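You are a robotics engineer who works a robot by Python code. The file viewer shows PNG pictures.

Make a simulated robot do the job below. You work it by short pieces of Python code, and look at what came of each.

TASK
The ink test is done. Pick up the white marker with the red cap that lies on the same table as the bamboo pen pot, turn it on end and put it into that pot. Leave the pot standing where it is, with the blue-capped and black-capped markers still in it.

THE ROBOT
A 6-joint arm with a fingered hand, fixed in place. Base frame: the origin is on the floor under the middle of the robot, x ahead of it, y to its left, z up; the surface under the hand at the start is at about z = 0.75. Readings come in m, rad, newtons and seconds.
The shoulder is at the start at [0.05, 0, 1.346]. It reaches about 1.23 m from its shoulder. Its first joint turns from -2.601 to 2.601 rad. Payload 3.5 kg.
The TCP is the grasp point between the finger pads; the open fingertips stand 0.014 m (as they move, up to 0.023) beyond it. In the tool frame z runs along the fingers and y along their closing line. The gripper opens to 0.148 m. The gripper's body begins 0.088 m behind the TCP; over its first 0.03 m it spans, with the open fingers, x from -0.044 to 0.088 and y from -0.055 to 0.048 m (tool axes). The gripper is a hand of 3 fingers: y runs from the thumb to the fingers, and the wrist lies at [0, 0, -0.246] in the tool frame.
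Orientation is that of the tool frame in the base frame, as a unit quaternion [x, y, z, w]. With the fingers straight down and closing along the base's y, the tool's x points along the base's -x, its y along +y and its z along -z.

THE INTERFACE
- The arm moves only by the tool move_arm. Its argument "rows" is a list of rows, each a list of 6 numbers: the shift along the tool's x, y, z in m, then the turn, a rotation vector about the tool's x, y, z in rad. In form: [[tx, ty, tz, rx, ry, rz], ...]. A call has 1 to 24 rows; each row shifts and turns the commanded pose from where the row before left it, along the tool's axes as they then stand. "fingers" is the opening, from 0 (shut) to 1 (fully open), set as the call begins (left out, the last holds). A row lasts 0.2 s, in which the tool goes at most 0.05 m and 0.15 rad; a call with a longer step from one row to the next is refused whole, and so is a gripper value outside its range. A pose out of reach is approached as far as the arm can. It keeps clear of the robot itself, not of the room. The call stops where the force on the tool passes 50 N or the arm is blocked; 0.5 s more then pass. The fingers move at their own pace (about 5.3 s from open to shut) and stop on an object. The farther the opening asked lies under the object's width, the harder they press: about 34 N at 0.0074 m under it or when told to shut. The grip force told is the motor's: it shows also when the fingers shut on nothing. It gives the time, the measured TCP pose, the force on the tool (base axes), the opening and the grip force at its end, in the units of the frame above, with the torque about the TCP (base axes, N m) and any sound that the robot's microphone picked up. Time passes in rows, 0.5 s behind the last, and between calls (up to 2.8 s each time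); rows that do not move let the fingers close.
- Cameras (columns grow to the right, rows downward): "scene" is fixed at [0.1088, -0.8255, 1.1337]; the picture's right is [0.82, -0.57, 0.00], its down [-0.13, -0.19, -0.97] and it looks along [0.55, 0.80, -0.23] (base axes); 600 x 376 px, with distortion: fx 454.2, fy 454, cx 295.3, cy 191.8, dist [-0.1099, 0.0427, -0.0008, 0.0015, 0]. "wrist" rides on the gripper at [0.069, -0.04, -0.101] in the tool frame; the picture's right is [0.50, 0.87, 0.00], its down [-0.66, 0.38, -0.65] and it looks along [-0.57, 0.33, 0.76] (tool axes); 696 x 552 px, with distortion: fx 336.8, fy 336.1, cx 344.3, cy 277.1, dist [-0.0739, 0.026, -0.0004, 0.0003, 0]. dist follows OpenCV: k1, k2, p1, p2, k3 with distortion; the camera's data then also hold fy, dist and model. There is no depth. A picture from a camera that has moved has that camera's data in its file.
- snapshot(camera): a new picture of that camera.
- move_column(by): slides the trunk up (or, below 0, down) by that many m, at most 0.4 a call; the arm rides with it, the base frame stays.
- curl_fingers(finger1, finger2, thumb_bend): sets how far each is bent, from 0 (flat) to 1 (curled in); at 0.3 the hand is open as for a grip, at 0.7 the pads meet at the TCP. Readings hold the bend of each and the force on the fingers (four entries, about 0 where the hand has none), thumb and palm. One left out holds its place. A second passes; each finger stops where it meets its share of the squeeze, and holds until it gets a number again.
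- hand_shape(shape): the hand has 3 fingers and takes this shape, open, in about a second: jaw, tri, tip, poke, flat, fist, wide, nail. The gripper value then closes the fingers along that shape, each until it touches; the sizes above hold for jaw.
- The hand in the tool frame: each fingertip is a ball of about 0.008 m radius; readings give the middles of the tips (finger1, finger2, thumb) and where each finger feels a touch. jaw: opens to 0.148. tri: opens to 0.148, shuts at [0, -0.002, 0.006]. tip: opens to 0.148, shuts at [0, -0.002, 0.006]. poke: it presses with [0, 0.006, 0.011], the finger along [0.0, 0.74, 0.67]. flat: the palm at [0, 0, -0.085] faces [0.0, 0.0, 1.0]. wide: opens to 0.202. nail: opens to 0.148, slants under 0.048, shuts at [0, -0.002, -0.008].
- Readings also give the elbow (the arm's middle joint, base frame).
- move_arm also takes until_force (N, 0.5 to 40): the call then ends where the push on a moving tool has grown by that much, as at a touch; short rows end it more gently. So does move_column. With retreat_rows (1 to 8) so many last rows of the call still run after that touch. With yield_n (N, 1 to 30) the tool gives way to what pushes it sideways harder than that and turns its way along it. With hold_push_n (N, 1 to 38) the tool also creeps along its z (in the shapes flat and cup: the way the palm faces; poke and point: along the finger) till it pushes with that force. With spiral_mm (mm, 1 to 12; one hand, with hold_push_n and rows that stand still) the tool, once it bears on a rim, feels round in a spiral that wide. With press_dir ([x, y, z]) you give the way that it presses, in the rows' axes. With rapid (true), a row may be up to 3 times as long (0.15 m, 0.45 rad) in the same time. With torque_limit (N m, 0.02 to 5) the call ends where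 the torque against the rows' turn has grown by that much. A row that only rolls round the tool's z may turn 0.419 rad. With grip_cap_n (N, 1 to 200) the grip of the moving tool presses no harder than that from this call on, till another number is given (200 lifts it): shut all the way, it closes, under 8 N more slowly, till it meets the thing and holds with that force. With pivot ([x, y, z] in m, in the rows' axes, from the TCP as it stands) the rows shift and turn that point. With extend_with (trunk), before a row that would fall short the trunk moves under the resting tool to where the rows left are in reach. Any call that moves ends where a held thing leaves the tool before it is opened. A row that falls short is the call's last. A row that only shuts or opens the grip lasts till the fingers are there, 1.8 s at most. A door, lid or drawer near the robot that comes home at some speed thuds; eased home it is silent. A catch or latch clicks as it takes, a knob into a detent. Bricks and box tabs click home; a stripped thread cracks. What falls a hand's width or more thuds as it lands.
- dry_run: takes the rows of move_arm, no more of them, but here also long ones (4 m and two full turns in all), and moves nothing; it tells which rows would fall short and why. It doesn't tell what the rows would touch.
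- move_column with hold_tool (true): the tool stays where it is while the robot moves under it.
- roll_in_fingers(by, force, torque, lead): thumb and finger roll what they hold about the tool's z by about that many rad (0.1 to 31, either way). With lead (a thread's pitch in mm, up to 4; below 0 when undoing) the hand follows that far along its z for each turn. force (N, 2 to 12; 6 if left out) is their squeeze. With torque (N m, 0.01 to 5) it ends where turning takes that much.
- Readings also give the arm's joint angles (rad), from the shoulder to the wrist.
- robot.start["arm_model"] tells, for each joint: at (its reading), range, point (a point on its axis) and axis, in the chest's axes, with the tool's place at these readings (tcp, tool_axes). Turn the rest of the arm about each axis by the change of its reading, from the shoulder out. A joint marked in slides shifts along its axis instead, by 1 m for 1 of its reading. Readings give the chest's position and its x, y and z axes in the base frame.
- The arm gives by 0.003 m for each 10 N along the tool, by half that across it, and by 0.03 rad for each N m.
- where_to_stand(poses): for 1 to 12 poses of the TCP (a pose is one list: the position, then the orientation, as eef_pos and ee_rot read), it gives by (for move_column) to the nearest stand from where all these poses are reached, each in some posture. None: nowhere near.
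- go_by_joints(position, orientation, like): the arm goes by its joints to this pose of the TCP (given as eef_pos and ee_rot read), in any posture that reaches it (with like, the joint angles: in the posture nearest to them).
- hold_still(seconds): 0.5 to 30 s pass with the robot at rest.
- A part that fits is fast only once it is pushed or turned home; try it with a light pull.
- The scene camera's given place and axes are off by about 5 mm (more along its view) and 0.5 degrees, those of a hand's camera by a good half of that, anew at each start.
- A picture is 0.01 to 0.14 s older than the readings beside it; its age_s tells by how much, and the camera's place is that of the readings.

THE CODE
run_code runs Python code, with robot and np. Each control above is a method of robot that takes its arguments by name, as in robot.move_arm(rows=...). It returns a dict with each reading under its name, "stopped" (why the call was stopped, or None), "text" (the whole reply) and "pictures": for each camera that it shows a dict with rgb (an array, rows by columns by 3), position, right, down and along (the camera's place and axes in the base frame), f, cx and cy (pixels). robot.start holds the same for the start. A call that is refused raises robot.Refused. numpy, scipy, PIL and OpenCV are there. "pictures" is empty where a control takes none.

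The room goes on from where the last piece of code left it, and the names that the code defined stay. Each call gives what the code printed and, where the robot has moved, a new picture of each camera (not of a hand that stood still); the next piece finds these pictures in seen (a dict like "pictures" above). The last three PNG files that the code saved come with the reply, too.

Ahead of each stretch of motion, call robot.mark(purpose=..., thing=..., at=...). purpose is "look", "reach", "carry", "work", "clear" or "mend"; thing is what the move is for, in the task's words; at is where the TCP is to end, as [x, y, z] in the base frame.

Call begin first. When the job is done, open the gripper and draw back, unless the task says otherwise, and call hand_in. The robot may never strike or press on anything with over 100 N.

Request:
begin()

```text
The code runs in /workdir/runs/start0.
time_s: 0.0
eef_pos: [0.6375, -0.0031, 1.1]
ee_rot: [0.0, 1.0, 0.0, 0.0]
force: [0.7, -0.2, -0.5]
wrist_torque: [0.01, -0.01, -0.01]
gripper_width: 0.1477
gripper_force: 0.1
shape: jaw
bend: [0.3, 0.3, 0.3]
finger forces: [0.0, 0.1, 0.0, 0.0, 0.0, 0.1]
fingertips: [[0.0711, 0.0409, 0.0058], [-0.0713, 0.0409, 0.0059], [-0.0007, -0.0824, 0.0064]]
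joint angles: [0.007, 0.0, 0.08, 0.068, 0.0, -1.571, -1.578]
elbow: [0.5372, -0.0038, 1.3448]
trunk travel left (down, up): [-0.861, 0.109]
chest position: [-0.0005, -0.0006, 1.3448]
chest axes: [[1.0, -0.0002, 0.0], [0.0002, 1.0, 0.0], [0.0, 0.0, 1.0]]
at 0 s; pictures: scene, wrist
```

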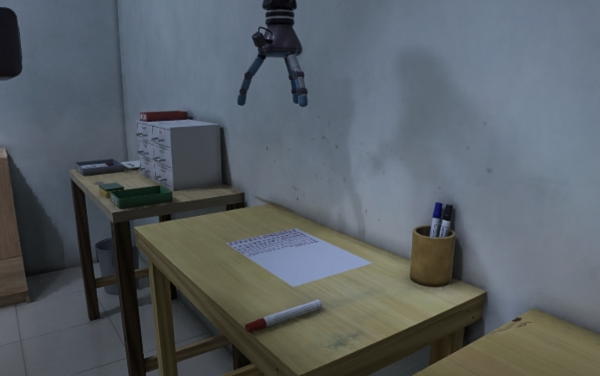

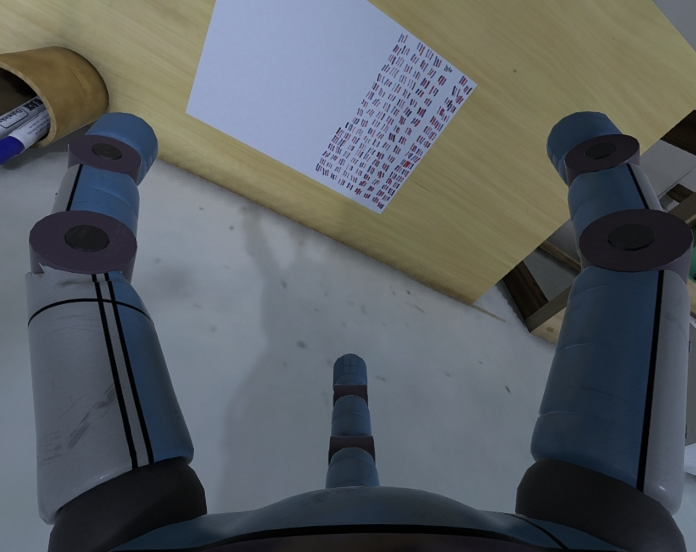

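```python
import numpy as np, cv2
from PIL import Image
s=robot.start
print(s.keys())
for k,v in s.items():
    if k not in('pictures',): print(k, v)
for c,p in s['pictures'].items():
    print(c,{k:v for k,v in p.items() if k!='rgb'})
im=s['pictures']['scene']['rgb']
Image.fromarray(im).resize((1800,1128),Image.LANCZOS).save('scene.png')
Image.fromarray(im[280:350,230:340]).resize((1320,840),Image.BICUBIC).save('marker.png')
Image.fromarray(im[190:300,390:480]).resize((900,1100),Image.BICUBIC).save('pot.png')
```

```text
dict_keys(['stopped', 'text', 'time_s', 'eef_pos', 'ee_rot', 'force', 'wrist_torque', 'gripper_width', 'gripper_force', 'shape', 'bend', 'finger forces', 'fingertips', 'joint angles', 'elbow', 'trunk travel left (down, up)', 'chest position', 'chest axes', 'pictures', 'arm_model'])
stopped None
text time_s: 0.0
eef_pos: [0.6375, -0.0031, 1.1]
ee_rot: [0.0, 1.0, 0.0, 0.0]
force: [0.7, -0.2, -0.5]
wrist_torque: [0.01, -0.01, -0.01]
gripper_width: 0.1477
gripper_force: 0.1
shape: jaw
bend: [0.3, 0.3, 0.3]
finger forces: [0.0, 0.1, 0.0, 0.0, 0.0, 0.1]
fingertips: [[0.0711, 0.0409, 0.0058], [-0.0713, 0.0409, 0.0059], [-0.0007, -0.0824, 0.0064]]
joint angles: [0.007, 0.0, 0.08, 0.068, 0.0, -1.571, -1.578]
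elbow: [0.5372, -0.0038, 1.3448]
trunk travel left (down, up): [-0.861, 0.109]
chest position: [-0.0005, -0.0006, 1.3448]
chest axes: [[1.0, -0.0002, 0.0], [0.0002, 1.0, 0.0], [0.0, 0.0, 1.0]]
time_s 0.0
eef_pos [0.6375, -0.0031, 1.1]
ee_rot [0.0, 1.0, 0.0, 0.0]
force [0.7, -0.2, -0.5]
wrist_torque [0.01, -0.01, -0.01]
gripper_width 0.1477
gripper_force 0.1
shape jaw
bend [0.3, 0.3, 0.3]
finger forces [0.0, 0.1, 0.0, 0.0, 0.0, 0.1]
fingertips [[0.0711, 0.0409, 0.0058], [-0.0713, 0.0409, 0.0059], [-0.0007, -0.0824, 0.0064]]
joint angles [0.007, 0.0, 0.08, 0.068, 0.0, -1.571, -1.578]
elbow [0.5372, -0.0038, 1.3448]
trunk travel left (down, up) [-0.861, 0.109]
chest position [-0.0005, -0.0006, 1.3448]
chest axes [[1.0, -0.0002, 0.0], [0.0002, 1.0, 0.0], [0.0, 0.0, 1.0]]
arm_model {'at': [0.0075, 0.0, 0.07976, 0.06772, 0.0, -1.5708, -1.57813], 'range': [[-2.56563, 2.56563], [0.0, 0.0], [0.0, 0.27925], [0.0, 0.27925], [-2.86234, 2.86234], [-2.00713, 2.00713], [-3.00197, 3.00197]], 'point': [[0.05, -0.0001, -0.1099], [0.05, -0.0001, 0.0001], [0.4498, -0.0031, 0.0001], [0.5376, -0.0038, 0.0001], [0.5376, -0.0038, 0.0001], [0.6376, -0.0045, 0.0001], [0.6375, -0.0045, -0.0649]], 'axis': [[0.0, 0.0, -1.0], [0.0, 0.0, 0.0], [1.0, -0.0076, 0.0], [1.0, -0.0076, 0.0], [1.0, -0.0076, 0.0], [-0.0076, -1.0, 0.0], [-0.0001, 0.0, -1.0]], 'slides': [False, False, True, True, False, False, False], 'tcp': [0.6375, -0.0045, -0.2456], 'tool_axes': [[-1.0, 0.0002, 0.0001], [0.0002, 1.0, 0.0], [-0.0001, 0.0, -1.0]]}
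scene {'position': array([ 0.1088, -0.8255,  1.1337]), 'right': array([ 0.8229, -0.5682,  0.    ]), 'down': array([-0.1296, -0.1877, -0.9736]), 'along': array([ 0.5532,  0.8012, -0.2281]), 'f': 454.2, 'cx': 295.3, 'cy': 191.8, 'fy': 454.0, 'dist': array([-0.1099,  0.0427, -0.0008,  0.0015,  0.    ]), 'model': 'radial', 'age_s': 0.071}
wrist {'position': array([ 0.5674, -0.0443,  1.2017]), 'right': array([-4.997e-01,  8.662e-01, -6.000e-04]), 'down': array([0.6548, 0.3781, 0.6544]), 'along': array([ 0.5671,  0.3266, -0.7562]), 'f': 336.8, 'cx': 344.3, 'cy': 277.1, 'fy': 336.1, 'dist': array([-0.0739,  0.026 , -0.0004,  0.0003,  0.    ]), 'model': 'radial', 'age_s': 0.019}
at 0 s; pictures: scene.png, marker.png, pot.png
```

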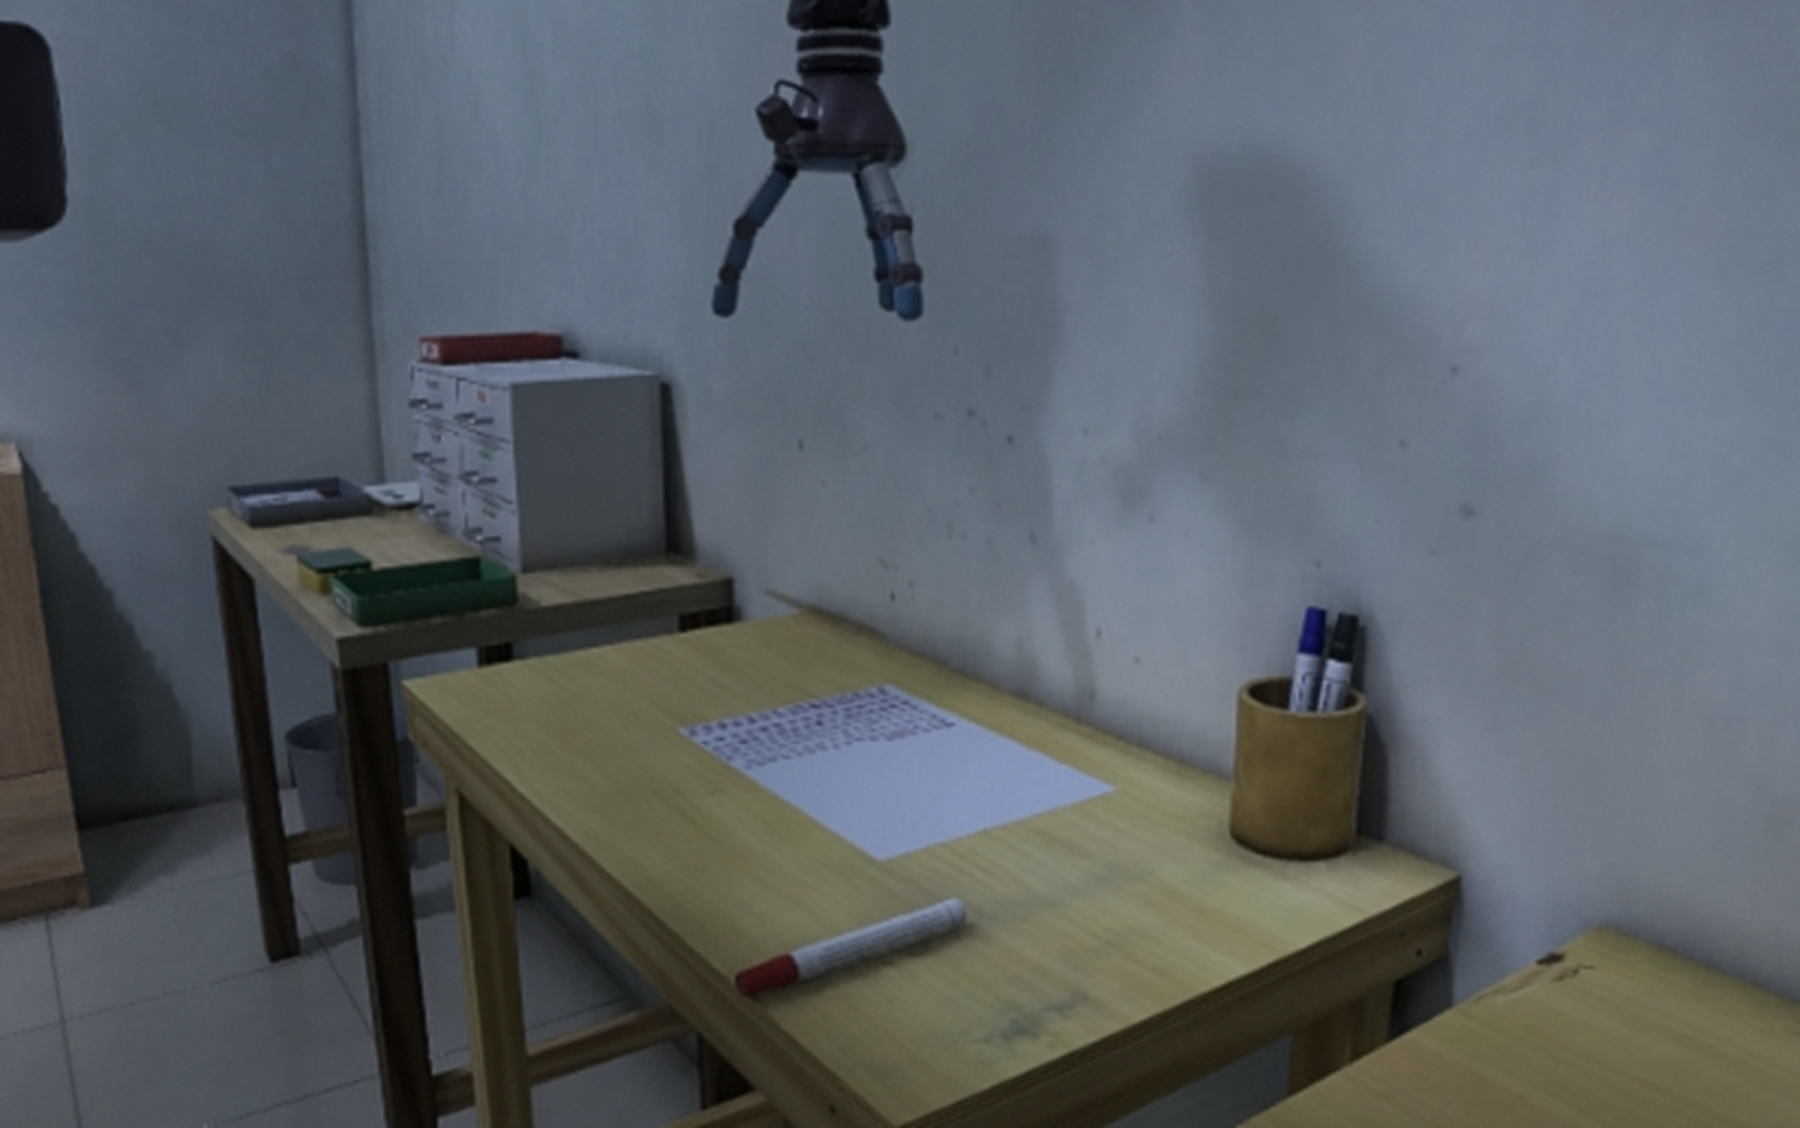

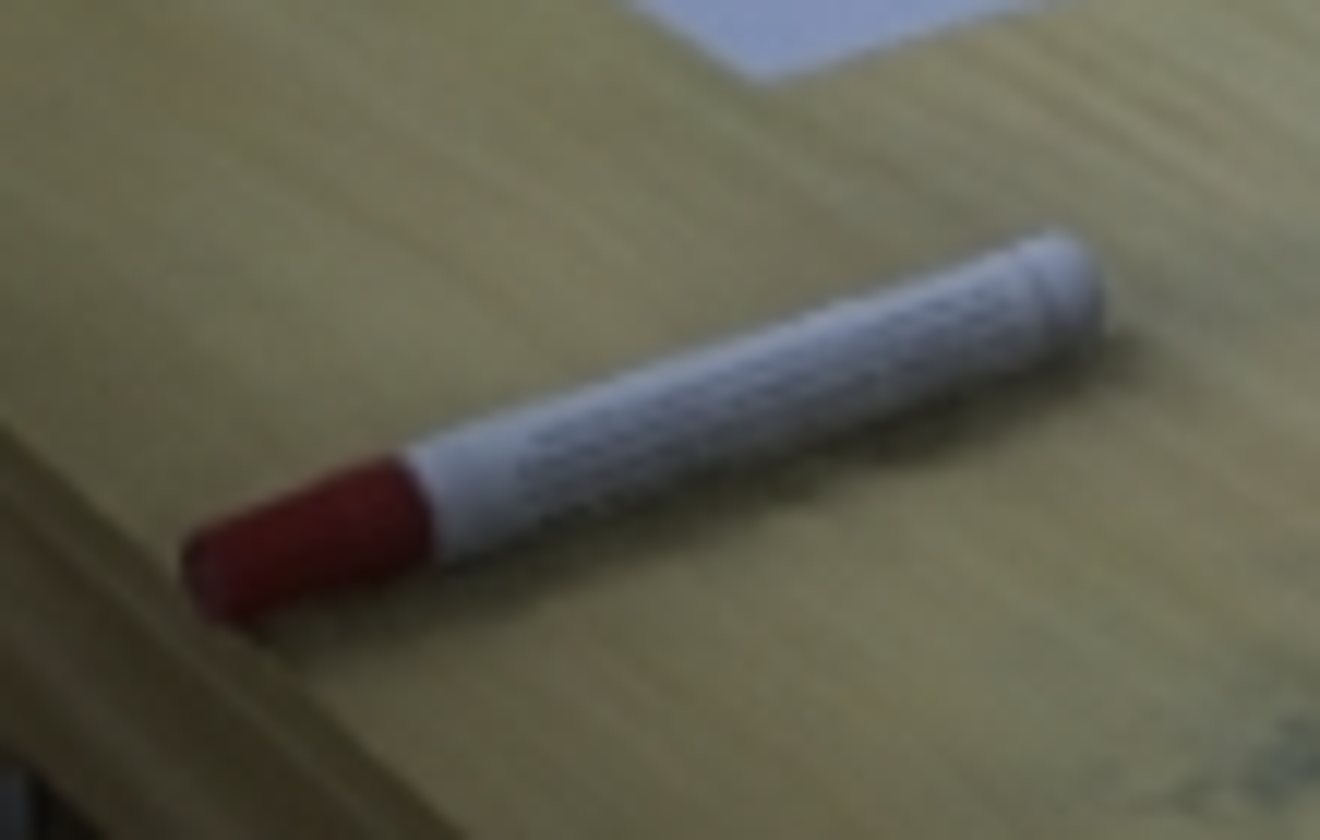

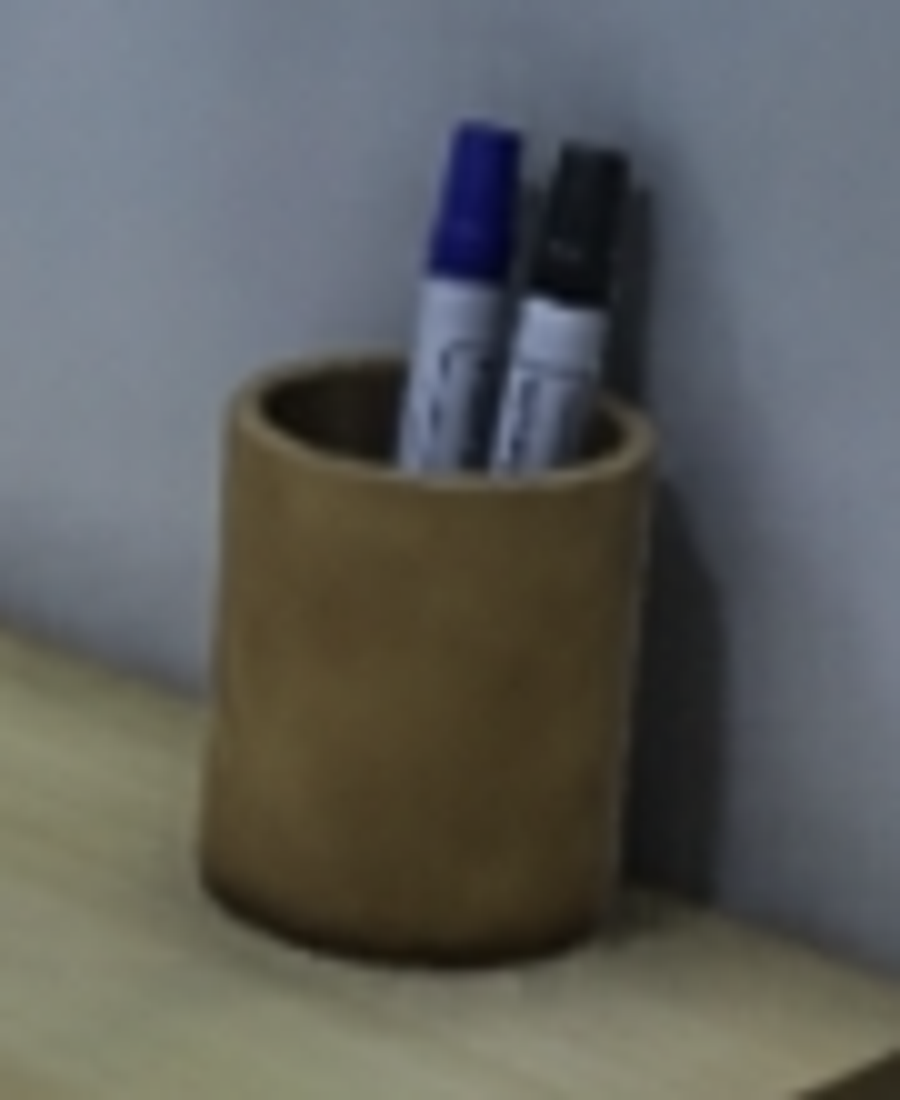

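```python
from scipy.spatial.transform import Rotation as R
np.set_printoptions(precision=4,suppress=True)
def ray(p,u,v):
    K=np.array([[p['f'],0,p['cx']],[0,p.get('fy',p['f']),p['cy']],[0,0,1]])
    x,y=cv2.undistortPointsIter(np.array([[[u,v]]],float),K,np.array(p['dist'],float),None,None,(3,100,1e-9))[0,0]
    d=x*np.array(p['right'])+y*np.array(p['down'])+np.array(p['along'])
    return np.array(p['position']),d/np.linalg.norm(d)
def onz(p,u,v,z):
    o,d=ray(p,u,v); return o+d*(z-o[2])/d[2]
def proj(p,X):
    X=np.atleast_2d(np.array(X,float))-np.array(p['position'])
    M=np.array([p['right'],p['down'],p['along']])
    K=np.array([[p['f'],0,p['cx']],[0,p.get('fy',p['f']),p['cy']],[0,0,1]])
    return cv2.projectPoints(X@M.T,np.zeros(3),np.zeros(3),K,np.array(p['dist'],float))[0][:,0]
def tri(*rs):
    A=np.zeros((3,3));b=np.zeros(3)
    for o,d in rs:
        P=np.eye(3)-np.outer(d,d);A+=P;b+=P@o
    X=np.linalg.solve(A,b)
    return X,[np.linalg.norm(np.cross(X-o,d)) for o,d in rs]
S0=s['pictures']['scene'];W0=s['pictures']['wrist']
f=lambda u,v:((u+.5)/3-.5,(v+.5)/3-.5)
for n,a,b in [('paper far-left',f(890,684),(381,213)),('paper near-left',f(679,729),(477,84)),('paper far right',f(1115,790),(186,112)),('table far left',f(808,612),(473,303))]:
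    print(n,tri(ray(S0,*a),ray(W0,*b)),onz(S0,*a,.75),onz(W0,*b,.75))
for n,a in [('paper near right',f(880,860)),('tbl near left',f(404,681)),('tbl far right',f(1460,876)),('tbl near right',f(905,1125))]:
    print(n,onz(S0,*a,.75))
g=lambda u,v:(230+(u+.5)/12-.5,280+(v+.5)/12-.5)
for n,a in [('cap end',g(200,578)),('cap/body',g(415,510)),('tail',g(1085,285))]:
    print(n,onz(S0,*a,.759))
h=lambda u,v:(390+(u+.5)/10-.5,190+(v+.5)/10-.5)
for n,a in [('pot bottom front',h(430,968)),('left',h(200,870)),('right',h(615,900))]:
    print(n,onz(S0,*a,.75))
Image.fromarray(W0['rgb'][20:200,0:180]).resize((1080,1080),Image.BICUBIC).save('wpot.png')
```

```text
paper far-left (array([0.7641, 0.1269, 0.7638]), [np.float64(0.00473245421979434), np.float64(0.004732454219794435)]) [0.794  0.1619 0.75  ] [0.7658 0.1345 0.75  ]
paper near-left (array([0.5602, 0.1287, 0.763 ]), [np.float64(0.002244277237026087), np.float64(0.0022442772370262275)]) [0.5774 0.1598 0.75  ] [0.558  0.1351 0.75  ]
paper far right (array([ 0.7646, -0.1619,  0.7585]), [np.float64(0.002553411230681838), np.float64(0.00255341123068174)]) [ 0.7836 -0.1459  0.75  ] [ 0.7659 -0.1625  0.75  ]
table far left (array([0.834 , 0.3805, 0.7655]), [np.float64(0.00433617491131284), np.float64(0.004336174911312678)]) [0.8686 0.4293 0.75  ] [0.8396 0.3979 0.75  ]
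paper near right [ 0.5724 -0.146   0.75  ]
tbl near left [0.4201 0.4249 0.75  ]
tbl far right [ 0.8616 -0.3842  0.75  ]
tbl near right [ 0.4212 -0.3873  0.75  ]
cap end [ 0.4124 -0.2478  0.759 ]
cap/body [ 0.4454 -0.2482  0.759 ]
tail [ 0.5611 -0.2472  0.759 ]
pot bottom front [ 0.7967 -0.3058  0.75  ]
left [ 0.7962 -0.2464  0.75  ]
right [ 0.8537 -0.3072  0.75  ]
at 0 s; pictures: wpot.png
```

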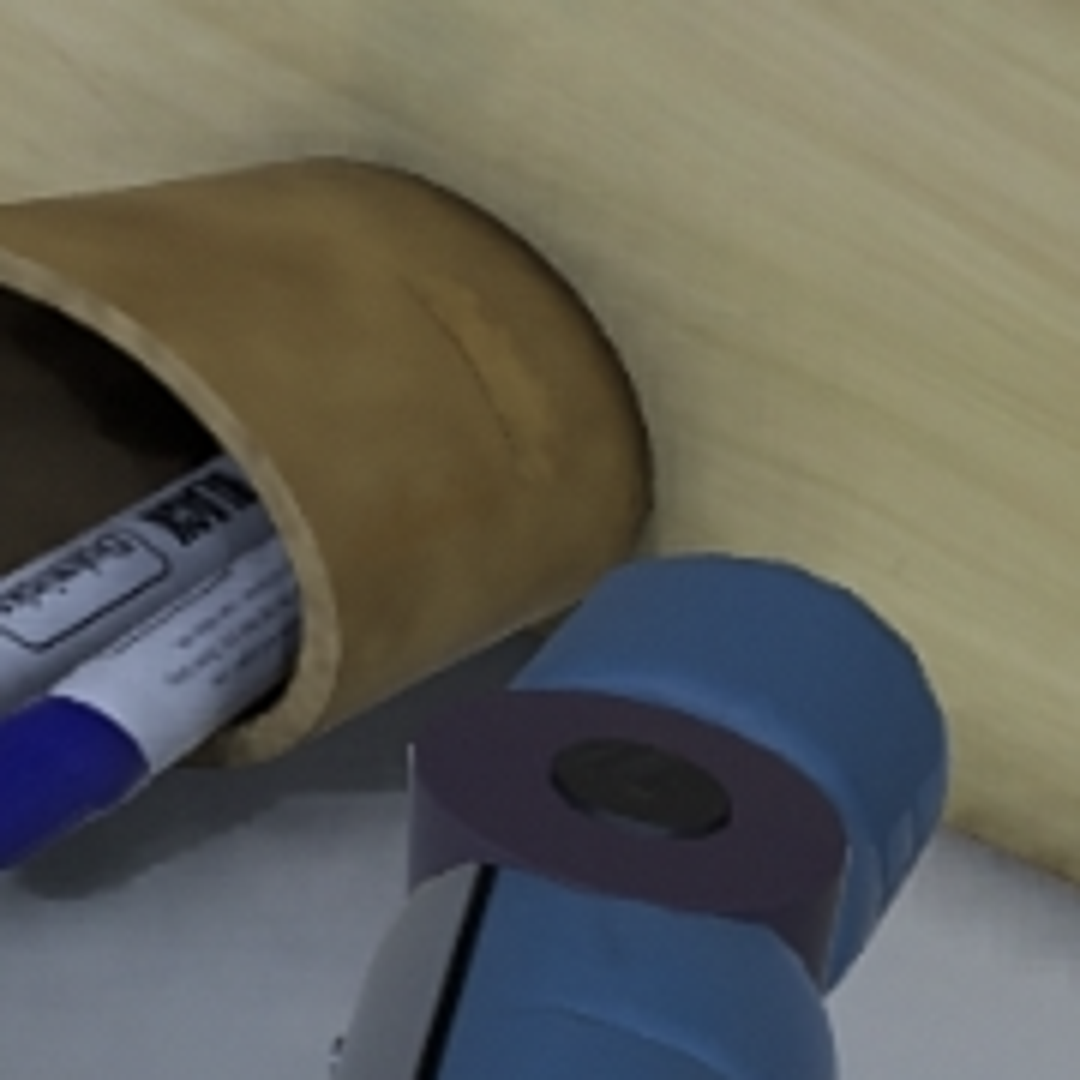

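```python
def avg(cam,n=6):
    ps=[robot.snapshot(camera=cam)['pictures'][cam] for _ in range(n)]
    p=dict(ps[-1]); p['rgb']=np.mean([q['rgb'].astype(float) for q in ps],0).round().astype(np.uint8); return p
S0=avg('scene');W0=avg('wrist')
def tiles(p,pts,r=12,z=12,name='t.png',gain=1.4,cols=4):
    out=[]
    im=np.pad(p['rgb'],((r,r),(r,r),(0,0)))
    for (u,v) in pts:
        iu,iv=int(round(u)),int(round(v))
        c=im[iv:iv+2*r+1,iu:iu+2*r+1]
        c=cv2.resize(np.clip(c*gain,0,255).astype(np.uint8),None,fx=z,fy=z,interpolation=cv2.INTER_CUBIC)
        x,y=int((u-iu+r+.5)*z),int((v-iv+r+.5)*z)
        cv2.drawMarker(c,(x,y),(255,0,0),cv2.MARKER_CROSS,14,1)
        cv2.putText(c,f'{u:.1f},{v:.1f}',(4,16),0,.5,(0,255,0),1)
        out.append(c)
    while len(out)%cols: out.append(np.zeros_like(out[0]))
    Image.fromarray(np.vstack([np.hstack(out[i:i+cols]) for i in range(0,len(out),cols)])).save(name)
R0=R.from_quat(s['ee_rot']);tips=np.array(s['eef_pos'])+R0.apply(s['fingertips'])
print(proj(S0,tips),proj(W0,tips))
sp=[f(890,684),f(679,729),f(1115,790),f(880,860),f(808,612),f(404,681),f(1460,876)]
tiles(S0,sp+list(proj(S0,tips)),name='ts.png')
tiles(W0,[(381,213),(477,84),(186,112),(473,303)],name='tw.png')
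print(robot.snapshot(camera='scene')['text'])
```

```text
[[241.3661 105.2138]
 [296.7337 103.6426]
 [302.9993 106.6212]] [[561.3262 156.3149]
 [345.2358 371.4773]
 [131.2302 157.3287]]
taken
at 0 s; pictures: ts.png, tw.png
```

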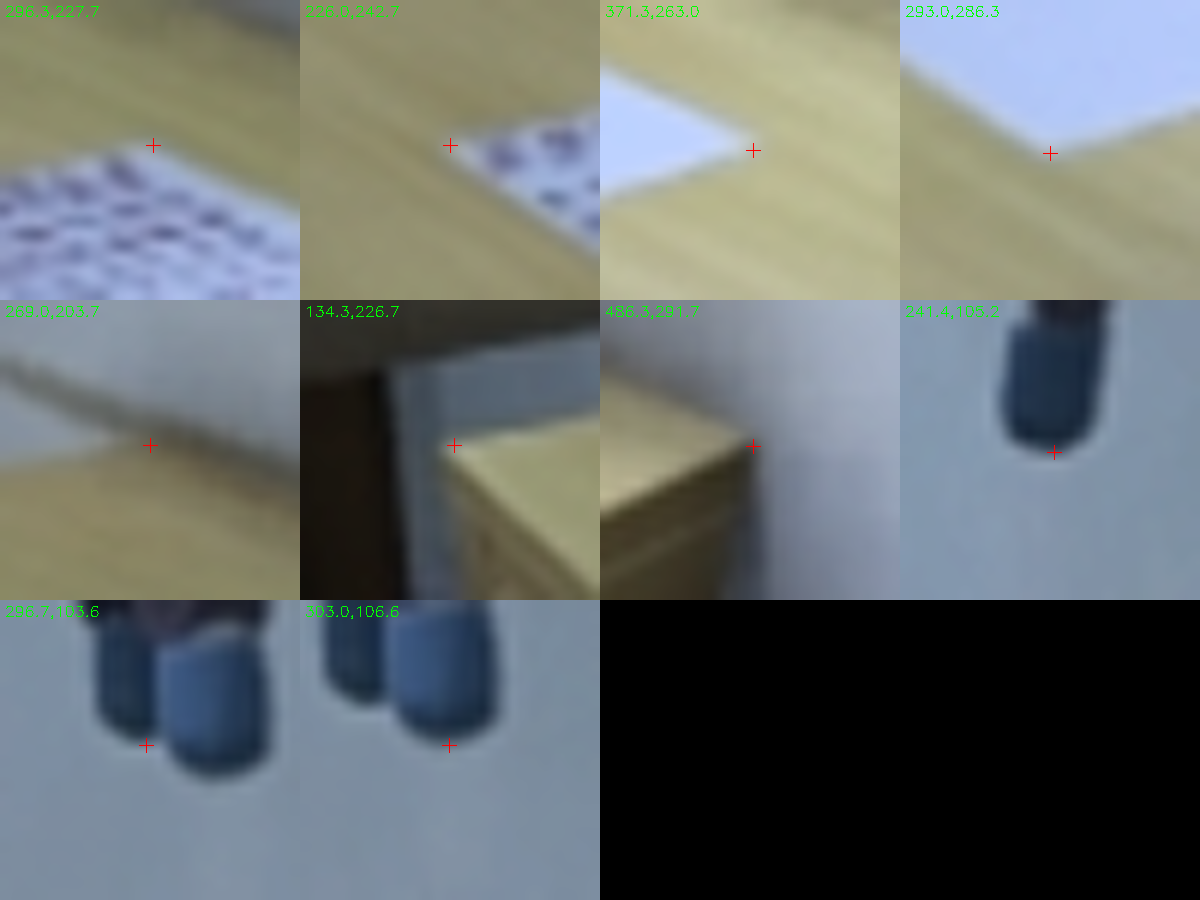

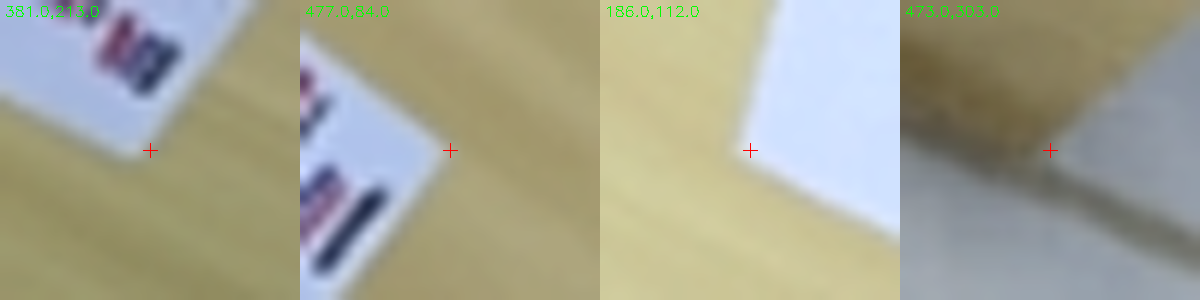

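```python
from scipy.optimize import least_squares
def adj(p,x):
    q=dict(p); M=np.array([p['right'],p['down'],p['along']]).T
    q['position']=np.array(p['position'])+M@x[:3]
    M2=M@R.from_rotvec(x[3:6]).as_matrix()
    q['right'],q['down'],q['along']=M2.T
    return q
sP=np.array([(296.0,227.5),(225.5,242.6),(371.5,262.8),(292.6,286.8)])
wP=np.array([(379.7,214.3),(476.8,83.9),(184.5,112.5)])
sT=np.array([(241.0,101.5),(296.4,99.7),(302.6,102.1)])
def paper(x):
    c,sn=np.cos(x[3]),np.sin(x[3]);a,b=x[4]/2,x[5]/2
    return np.array([[x[0]+c*i-sn*j,x[1]+sn*i+c*j,x[2]] for i,j in[(a,b),(-a,b),(a,-b),(-a,-b)]])
def res(x):
    Sa,Wa=adj(S0,x[:6]),adj(W0,x[6:12]);P=paper(x[12:18])
    tc=[x[18],x[19],x[14]]
    return np.r_[((proj(Sa,P)-sP)/.4).ravel(),((proj(Wa,P[:3])-wP)/.5).ravel(),((proj(Sa,tips)-sT)/.6).ravel(),
      (proj(Sa,tc)[0]-(269,203))/1.5,(proj(Wa,tc)[0]-(472,303.5))/1.5,
      x[:3]/[.005,.005,.01],x[3:6]/.008,x[6:9]/.003,x[9:12]/.005,(x[14]-.75)/.005,(x[16]-.21)/.002,(x[17]-.297)/.002]
o=least_squares(res,np.r_[np.zeros(12),.66,-.01,.75,0,.21,.297,.84,.4]);X=o.x;print(X,o.cost)
Sa,Wa=adj(S0,X[:6]),adj(W0,X[6:12]);zt=X[14]
for n,a in [('cap end',g(200,578)),('cap/body',g(415,510)),('tail',g(1085,285))]:
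    print(n,onz(Sa,*a,zt+.009))
for n,a in [('tbl near left',(133.5,227)),('tbl far right',(486.3,291.2))]:
    print(n,onz(Sa,*a,zt))
w=lambda u,v:((u+.5)/6-.5,20+(v+.5)/6-.5)
def circ(c,r,z,n=360):
    t=np.linspace(0,2*np.pi,n);return np.c_[c[0]+r*np.cos(t),c[1]+r*np.sin(t),np.full(n,z)]
def dcur(p,C,pts):
    q=proj(p,C);return [np.min(np.linalg.norm(q-np.array(a),axis=1)) for a in pts]
def rp(x):
    top=circ(x[:2],x[2],x[3],1500);bot=circ(x[:2],x[2],zt+.001,1500)
    return np.r_[dcur(Sa,top,[h(228,412),h(655,432),h(350,352)]),dcur(Sa,bot,[h(430,966),h(198,875),h(300,945),h(560,950)]),
       dcur(Wa,top,[w(0,245),w(150,335),w(280,480),w(340,640),w(290,745)]),dcur(Wa,bot,[w(340,157),w(500,220),w(620,365),w(655,480)])]
o=least_squares(rp,[.81,-.29,.04,.85],diff_step=1e-3);print(o.x,o.fun);pot=o.x
print('blue cap/body',tri(ray(Sa,*h(468,275)),ray(Wa,*w(95,755))))
def overlay(p,curves,box,z,name,gain=1.4):
    u0,v0,u1,v1=box
    c=cv2.resize(np.clip(p['rgb'][v0:v1,u0:u1]*gain,0,255).astype(np.uint8),None,fx=z,fy=z,interpolation=cv2.INTER_CUBIC)
    for C in curves:
        q=(proj(p,C)-[u0,v0]+.5)*z
        cv2.polylines(c,[q.round().astype(np.int32)],False,(0,255,0),1)
    Image.fromarray(c).save(name)
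cs=[circ(pot,pot[2],pot[3]),circ(pot,pot[2]-.005,pot[3]),circ(pot,pot[2],zt)]
overlay(Sa,cs,(390,190,480,300),10,'pot.png');overlay(Wa,cs,(0,20,180,200),6,'wpot.png',2)
```

```text
[ 0.0022 -0.0004 -0.0055 -0.0101 -0.0017  0.0014 -0.0016 -0.0008  0.0032
 -0.0004 -0.0032  0.0016  0.665  -0.0162  0.7491 -0.0071  0.2095  0.2968
  0.8445  0.393 ] 4.225608966356132
cap end [ 0.4047 -0.2614  0.7581]
cap/body [ 0.4372 -0.2621  0.7581]
tail [ 0.5507 -0.2622  0.7581]
tbl near left [0.4048 0.3877 0.7491]
tbl far right [ 0.8472 -0.397   0.7491]
[ 0.8032 -0.2944  0.0406  0.849 ] [0.577  0.9917 0.8206 1.0271 0.791  0.9443 0.7462 0.6928 0.4944 0.14
 0.1232 0.3282 0.299  0.1808 0.3535 0.3069]
blue cap/body (array([ 0.8304, -0.2785,  0.8701]), [np.float64(0.0007878649547087893), np.float64(0.0007878649547088648)])
at 0 s; pictures: pot.png, wpot.png
```

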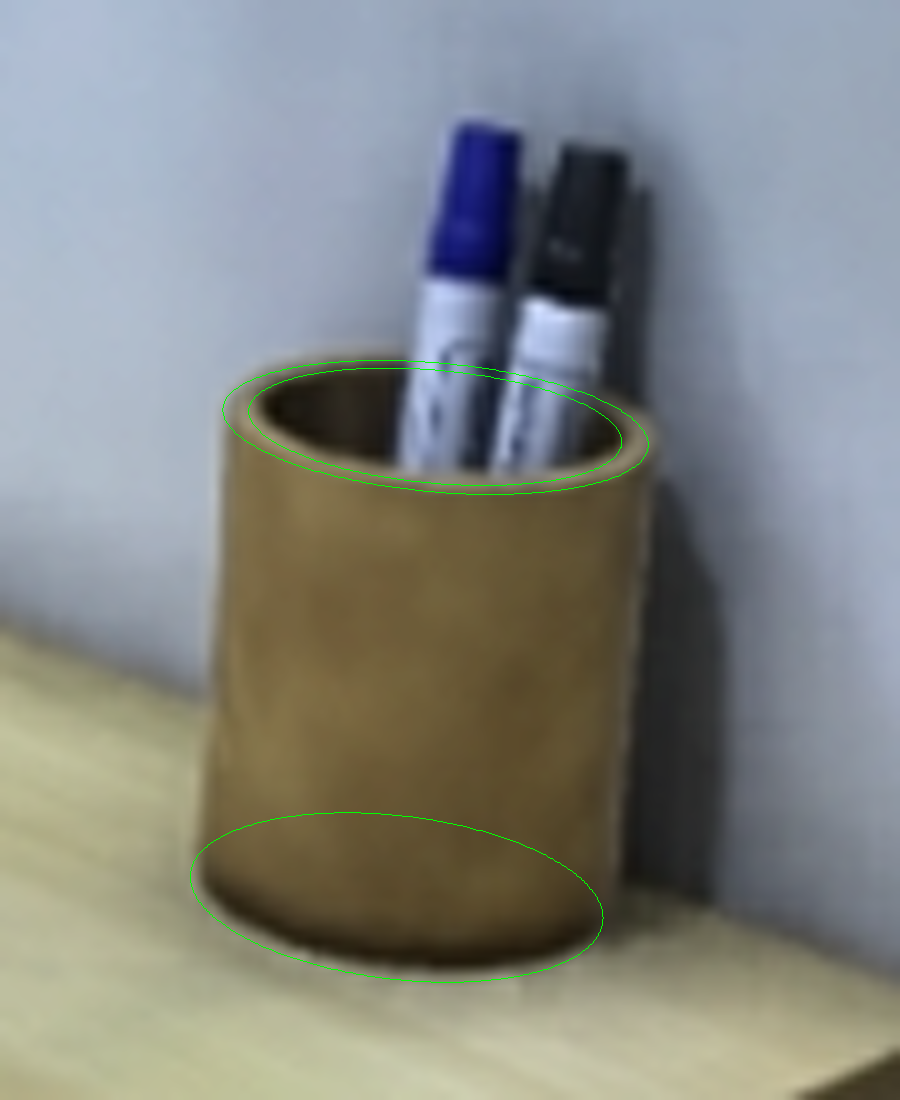

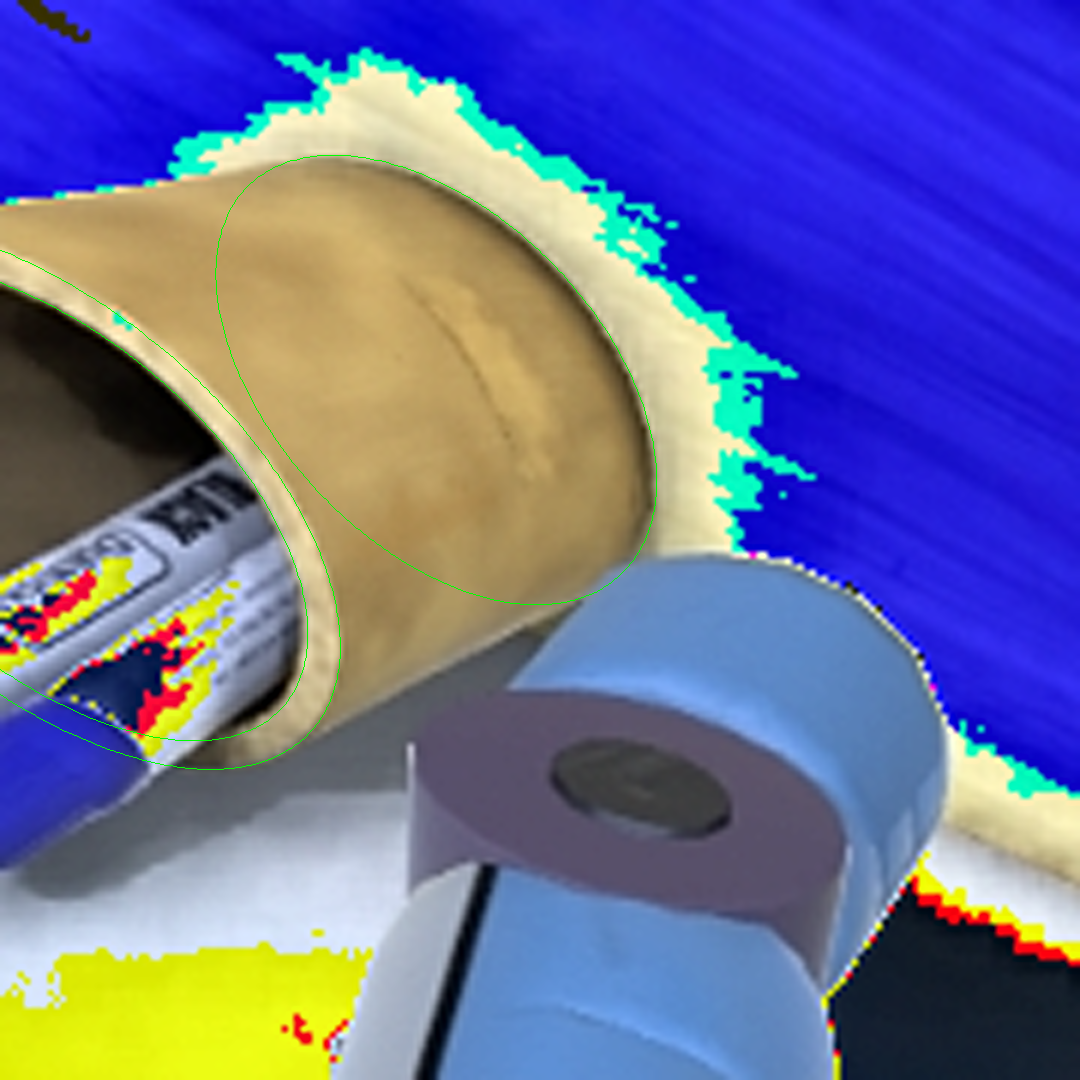

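```python
from scipy.spatial.transform import Slerp
cmdp=np.array(s['eef_pos'],float);cmdR=R.from_quat(s['ee_rot'])
def rows_for(poses,p0=None,Q0=None):
    p=cmdp if p0 is None else p0;Q=cmdR if Q0 is None else Q0;rows=[]
    for p1,Q1 in poses:
        rows.append(np.r_[Q.inv().apply(np.array(p1)-p),(Q.inv()*Q1).as_rotvec()].tolist());p,Q=np.array(p1),Q1
    return rows
def ease(n):
    t=np.arange(1,n+1)/n;return t*t*(3-2*t)
def line(p1,Q1,n):
    sl=Slerp([0,1],R.concatenate([cmdR,Q1]))
    return [(cmdp+(np.array(p1)-cmdp)*t,sl(t)) for t in ease(n)]
def go(poses,**k):
    global cmdp,cmdR,last
    last=robot.move_arm(rows=rows_for(poses),**k)
    if last['stopped']: cmdp,cmdR=np.array(last['eef_pos']),R.from_quat(last['ee_rot'])
    else: cmdp,cmdR=np.array(poses[-1][0]),poses[-1][1]
    print(last['text']);return last
Rd=R.from_quat([0,1,0,0])
pre=[0.450,-0.255,0.825]
P=line(pre,Rd,16)
d=robot.dry_run(rows=rows_for(P+[([.45,-.255,.77],Rd)]));print(d['text'])
```

```text
would fall short: row 1, 2, 3, 4, 5, 6, 7, 8, 9, 10, 11, 12, 13, 14, 15, 16, 17 (row 1: the arm can't take that pose from this posture; short by 0.003 m and 0.0 rad; no clear posture reaches the last pose from here; with extend_with the robot looks for a place from which the rows are in reach)
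fingertips at the last pose, as now bent (base frame): [[0.379, -0.215, 0.765], [0.521, -0.215, 0.765], [0.45, -0.338, 0.765]]
at 0 s; pictures: scene, wrist
```

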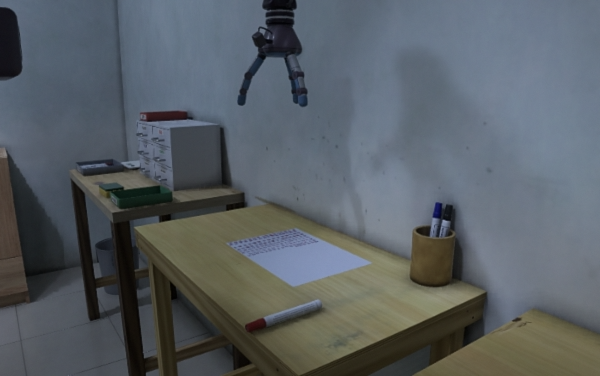

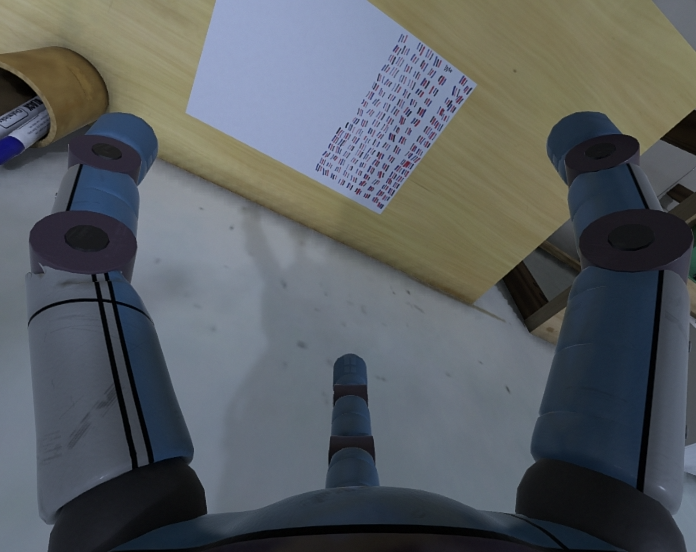

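```python
for name,P in [('horiz',line([.45,-.255,1.1],Rd,12)),('down 1cm',line(cmdp-[0,0,.01],Rd,2)),('down 3cm',line(cmdp-[0,0,.03],Rd,3)),('down 20cm',line(cmdp-[0,0,.2],Rd,8)),('up 3cm',line(cmdp+[0,0,.03],Rd,3))]:
    print(name,robot.dry_run(rows=rows_for(P))['text'])
def Rtool(az,pitch,roll=0):
    az,pitch,roll=np.radians([az,pitch,roll])
    z=np.array([np.cos(az)*np.cos(pitch),np.sin(az)*np.cos(pitch),-np.sin(pitch)])
    x=np.array([np.cos(az)*np.sin(pitch),np.sin(az)*np.sin(pitch),np.cos(pitch)])
    return R.from_matrix(np.c_[x,np.cross(z,x),z])*R.from_rotvec([0,0,roll])
for ps in ([[.45,-.255,.825,0,1,0,0]],[[.45,-.255,.77,0,1,0,0]],[[.79,-.3,.89,*Rtool(-21,10).as_quat()]],[[.79,-.3,.99,*Rtool(-21,10).as_quat()]]):
    print(robot.where_to_stand(poses=[[float(a) for a in q] for q in ps])['text'])
```

```text
horiz every row is in reach
fingertips at the last pose, as now bent (base frame): [[0.379, -0.215, 1.094], [0.521, -0.215, 1.094], [0.45, -0.338, 1.094]]
down 1cm would fall short: row 1, 2 (row 1: the arm can't take that pose from this posture; short by 0.005 m and 0.0 rad; no clear posture reaches the last pose from here; with extend_with the robot looks for a place from which the rows are in reach)
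fingertips at the last pose, as now bent (base frame): [[0.567, 0.037, 1.084], [0.709, 0.037, 1.084], [0.637, -0.086, 1.084]]
down 3cm would fall short: row 1, 2, 3 (row 1: the arm can't take that pose from this posture; short by 0.008 m and 0.0 rad; no clear posture reaches the last pose from here; with extend_with the robot looks for a place from which the rows are in reach)
fingertips at the last pose, as now bent (base frame): [[0.567, 0.037, 1.064], [0.709, 0.037, 1.064], [0.637, -0.086, 1.064]]
down 20cm would fall short: row 1, 2, 3, 4, 5, 6, 7, 8 (row 1: the arm can't take that pose from this posture; short by 0.008 m and 0.0 rad; the last pose is in reach with the trunk moved by -0.2 m; with extend_with the robot looks for a place from which the rows are in reach)
fingertips at the last pose, as now bent (base frame): [[0.567, 0.037, 0.894], [0.709, 0.037, 0.894], [0.637, -0.086, 0.894]]
up 3cm would fall short: row 1, 2, 3 (row 1: the arm can't take that pose from this posture; short by 0.008 m and 0.0 rad; no clear posture reaches the last pose from here; with extend_with the robot looks for a place from which the rows are in reach)
fingertips at the last pose, as now bent (base frame): [[0.567, 0.037, 1.124], [0.709, 0.037, 1.124], [0.637, -0.086, 1.124]]
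by: None
by: None
by: None
by: None
at 0 s; pictures: scene, wrist
```

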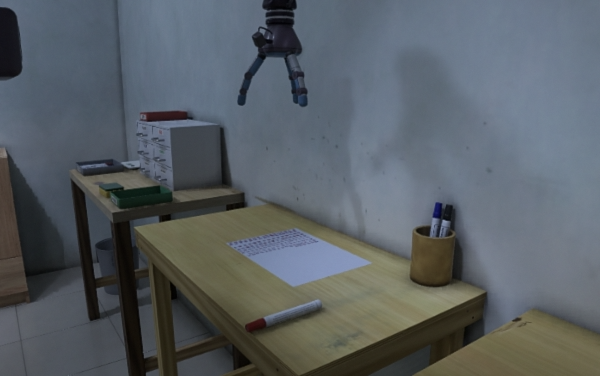

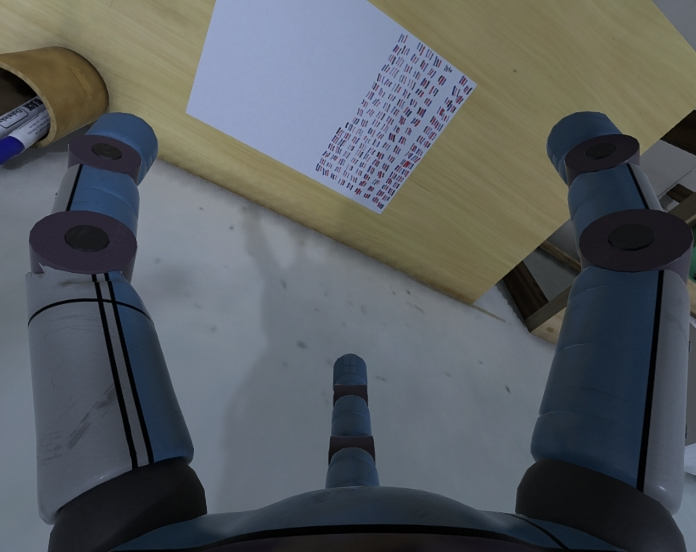

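```python
def sync(r):
    global cmdp,cmdR,last
    last=r;cmdp,cmdR=np.array(r['eef_pos'],float),R.from_quat(r['ee_rot'])
robot.mark(purpose='reach',thing='white marker with the red cap',at=[0.450,-0.255,0.772])
P=line([.45,-.255,1.1],Rd,13)
for i,dz in zip((10,11,12),(.002,.008,.018)): P[i]=(P[i][0]-[0,0,dz],Rd)
r=go(P,fingers=0.42)
r=robot.move_column(by=float(0.825-r['eef_pos'][2]));print(r['text']);sync(r)
```

```text
time_s: 2.9
eef_pos: [0.4622, -0.2403, 1.0992]
ee_rot: [0.0, 1.0, 0.0, 0.0]
force: [0.7, -0.7, 0.2]
wrist_torque: [0.02, 0.0, -0.02]
gripper_width: 0.0619
gripper_force: 0.1
shape: jaw
bend: [0.53, 0.53, 0.53]
finger forces: [0.0, 0.0, 0.1, 0.1, 0.0, 0.0]
fingertips: [[0.0342, 0.0187, 0.0062], [-0.0337, 0.0199, 0.0059], [0.0004, -0.0387, 0.006]]
joint angles: [0.529, 0.0, 0.024, 0.012, 0.002, -1.571, -2.1]
elbow: [0.378, -0.1918, 1.3462]
out of reach, approached as far as the arm can: row 12 (row 12: the arm can't take that pose from this posture; short by 0.017 m and 0.0 rad)
joints allow a turn about the tool's z of: [5.061, -0.873]
trunk travel left (down, up): [-0.861, 0.109]
chest position: [-0.0004, -0.0006, 1.3448]
chest axes: [[1.0, 0.0, -0.0001], [0.0, 1.0, -0.0001], [0.0001, 0.0001, 1.0]]
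time_s: 6.3
eef_pos: [0.4626, -0.2409, 0.8276]
ee_rot: [0.0, 1.0, 0.0, 0.0]
force: [0.2, 0.1, 0.1]
wrist_torque: [0.01, 0.0, 0.0]
gripper_width: 0.0619
gripper_force: 0.0
shape: jaw
bend: [0.53, 0.53, 0.53]
finger forces: [0.1, 0.0, 0.1, 0.0, 0.0, 0.0]
fingertips: [[0.0342, 0.0187, 0.0062], [-0.0337, 0.0199, 0.0059], [0.0004, -0.0387, 0.006]]
joint angles: [0.529, 0.0, 0.024, 0.012, 0.0, -1.571, -2.098]
elbow: [0.3781, -0.1886, 1.0732]
trunk travel left (down, up): [-0.587, 0.383]
chest position: [-0.0002, 0.0007, 1.0718]
chest axes: [[1.0, 0.0, 0.0], [0.0, 1.0, 0.0], [0.0, 0.0, 1.0]]
at 6 s; pictures: scene, wrist
```

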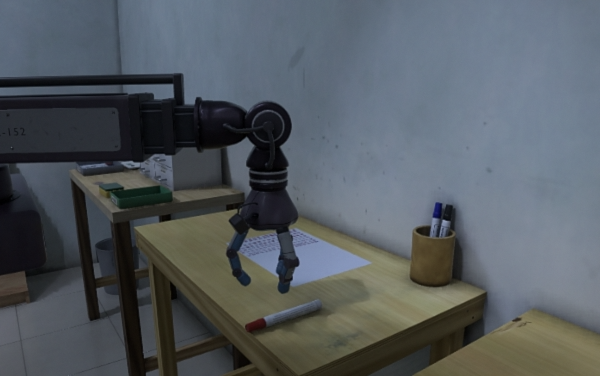

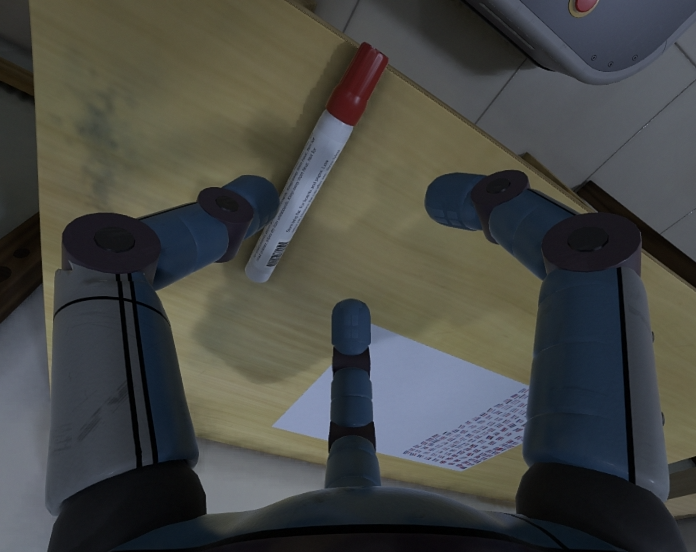

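```python
W1=avg('wrist',4);S1=avg('scene',4)
W1a=adj(W1,X[6:12])
Image.fromarray(cv2.resize(np.clip(W1['rgb'][30:300,220:420]*1.5,0,255).astype(np.uint8),None,fx=4,fy=4,interpolation=cv2.INTER_CUBIC)).save('wm.png')
for n,a,b in [('cap end',(375,50),g(200,578)),('cap/body',(340,119),g(415,510)),('tail',(257,274),g(1085,285))]:
    print(n,onz(W1a,*a,.7595),onz(W1,*a,.7595),tri(ray(W1a,*a),ray(Sa,*b)))
print(np.linalg.norm(onz(W1a,325,111,.7595)-onz(W1a,353,127,.7595)))
tips1=cmdp+cmdR.apply(last['fingertips'])
tiles(S1,list(proj(Sa,tips1)),name='ts.png')
```

```text
cap end [ 0.4029 -0.2624  0.7595] [ 0.4008 -0.2612  0.7595] (array([ 0.4034, -0.2626,  0.7591]), [np.float64(0.0005402857715936965), np.float64(0.0005402857715937673)])
cap/body [ 0.4345 -0.2614  0.7595] [ 0.4329 -0.2601  0.7595] (array([ 0.436 , -0.2616,  0.7579]), [np.float64(0.0012519715373420018), np.float64(0.0012519715373420883)])
tail [ 0.5441 -0.2613  0.7595] [ 0.5443 -0.2597  0.7595] (array([ 0.5498, -0.261 ,  0.7561]), [np.float64(0.0020335057209991216), np.float64(0.0020335057209991425)])
0.014855443233179772
at 6 s; pictures: wm.png, ts.png
```

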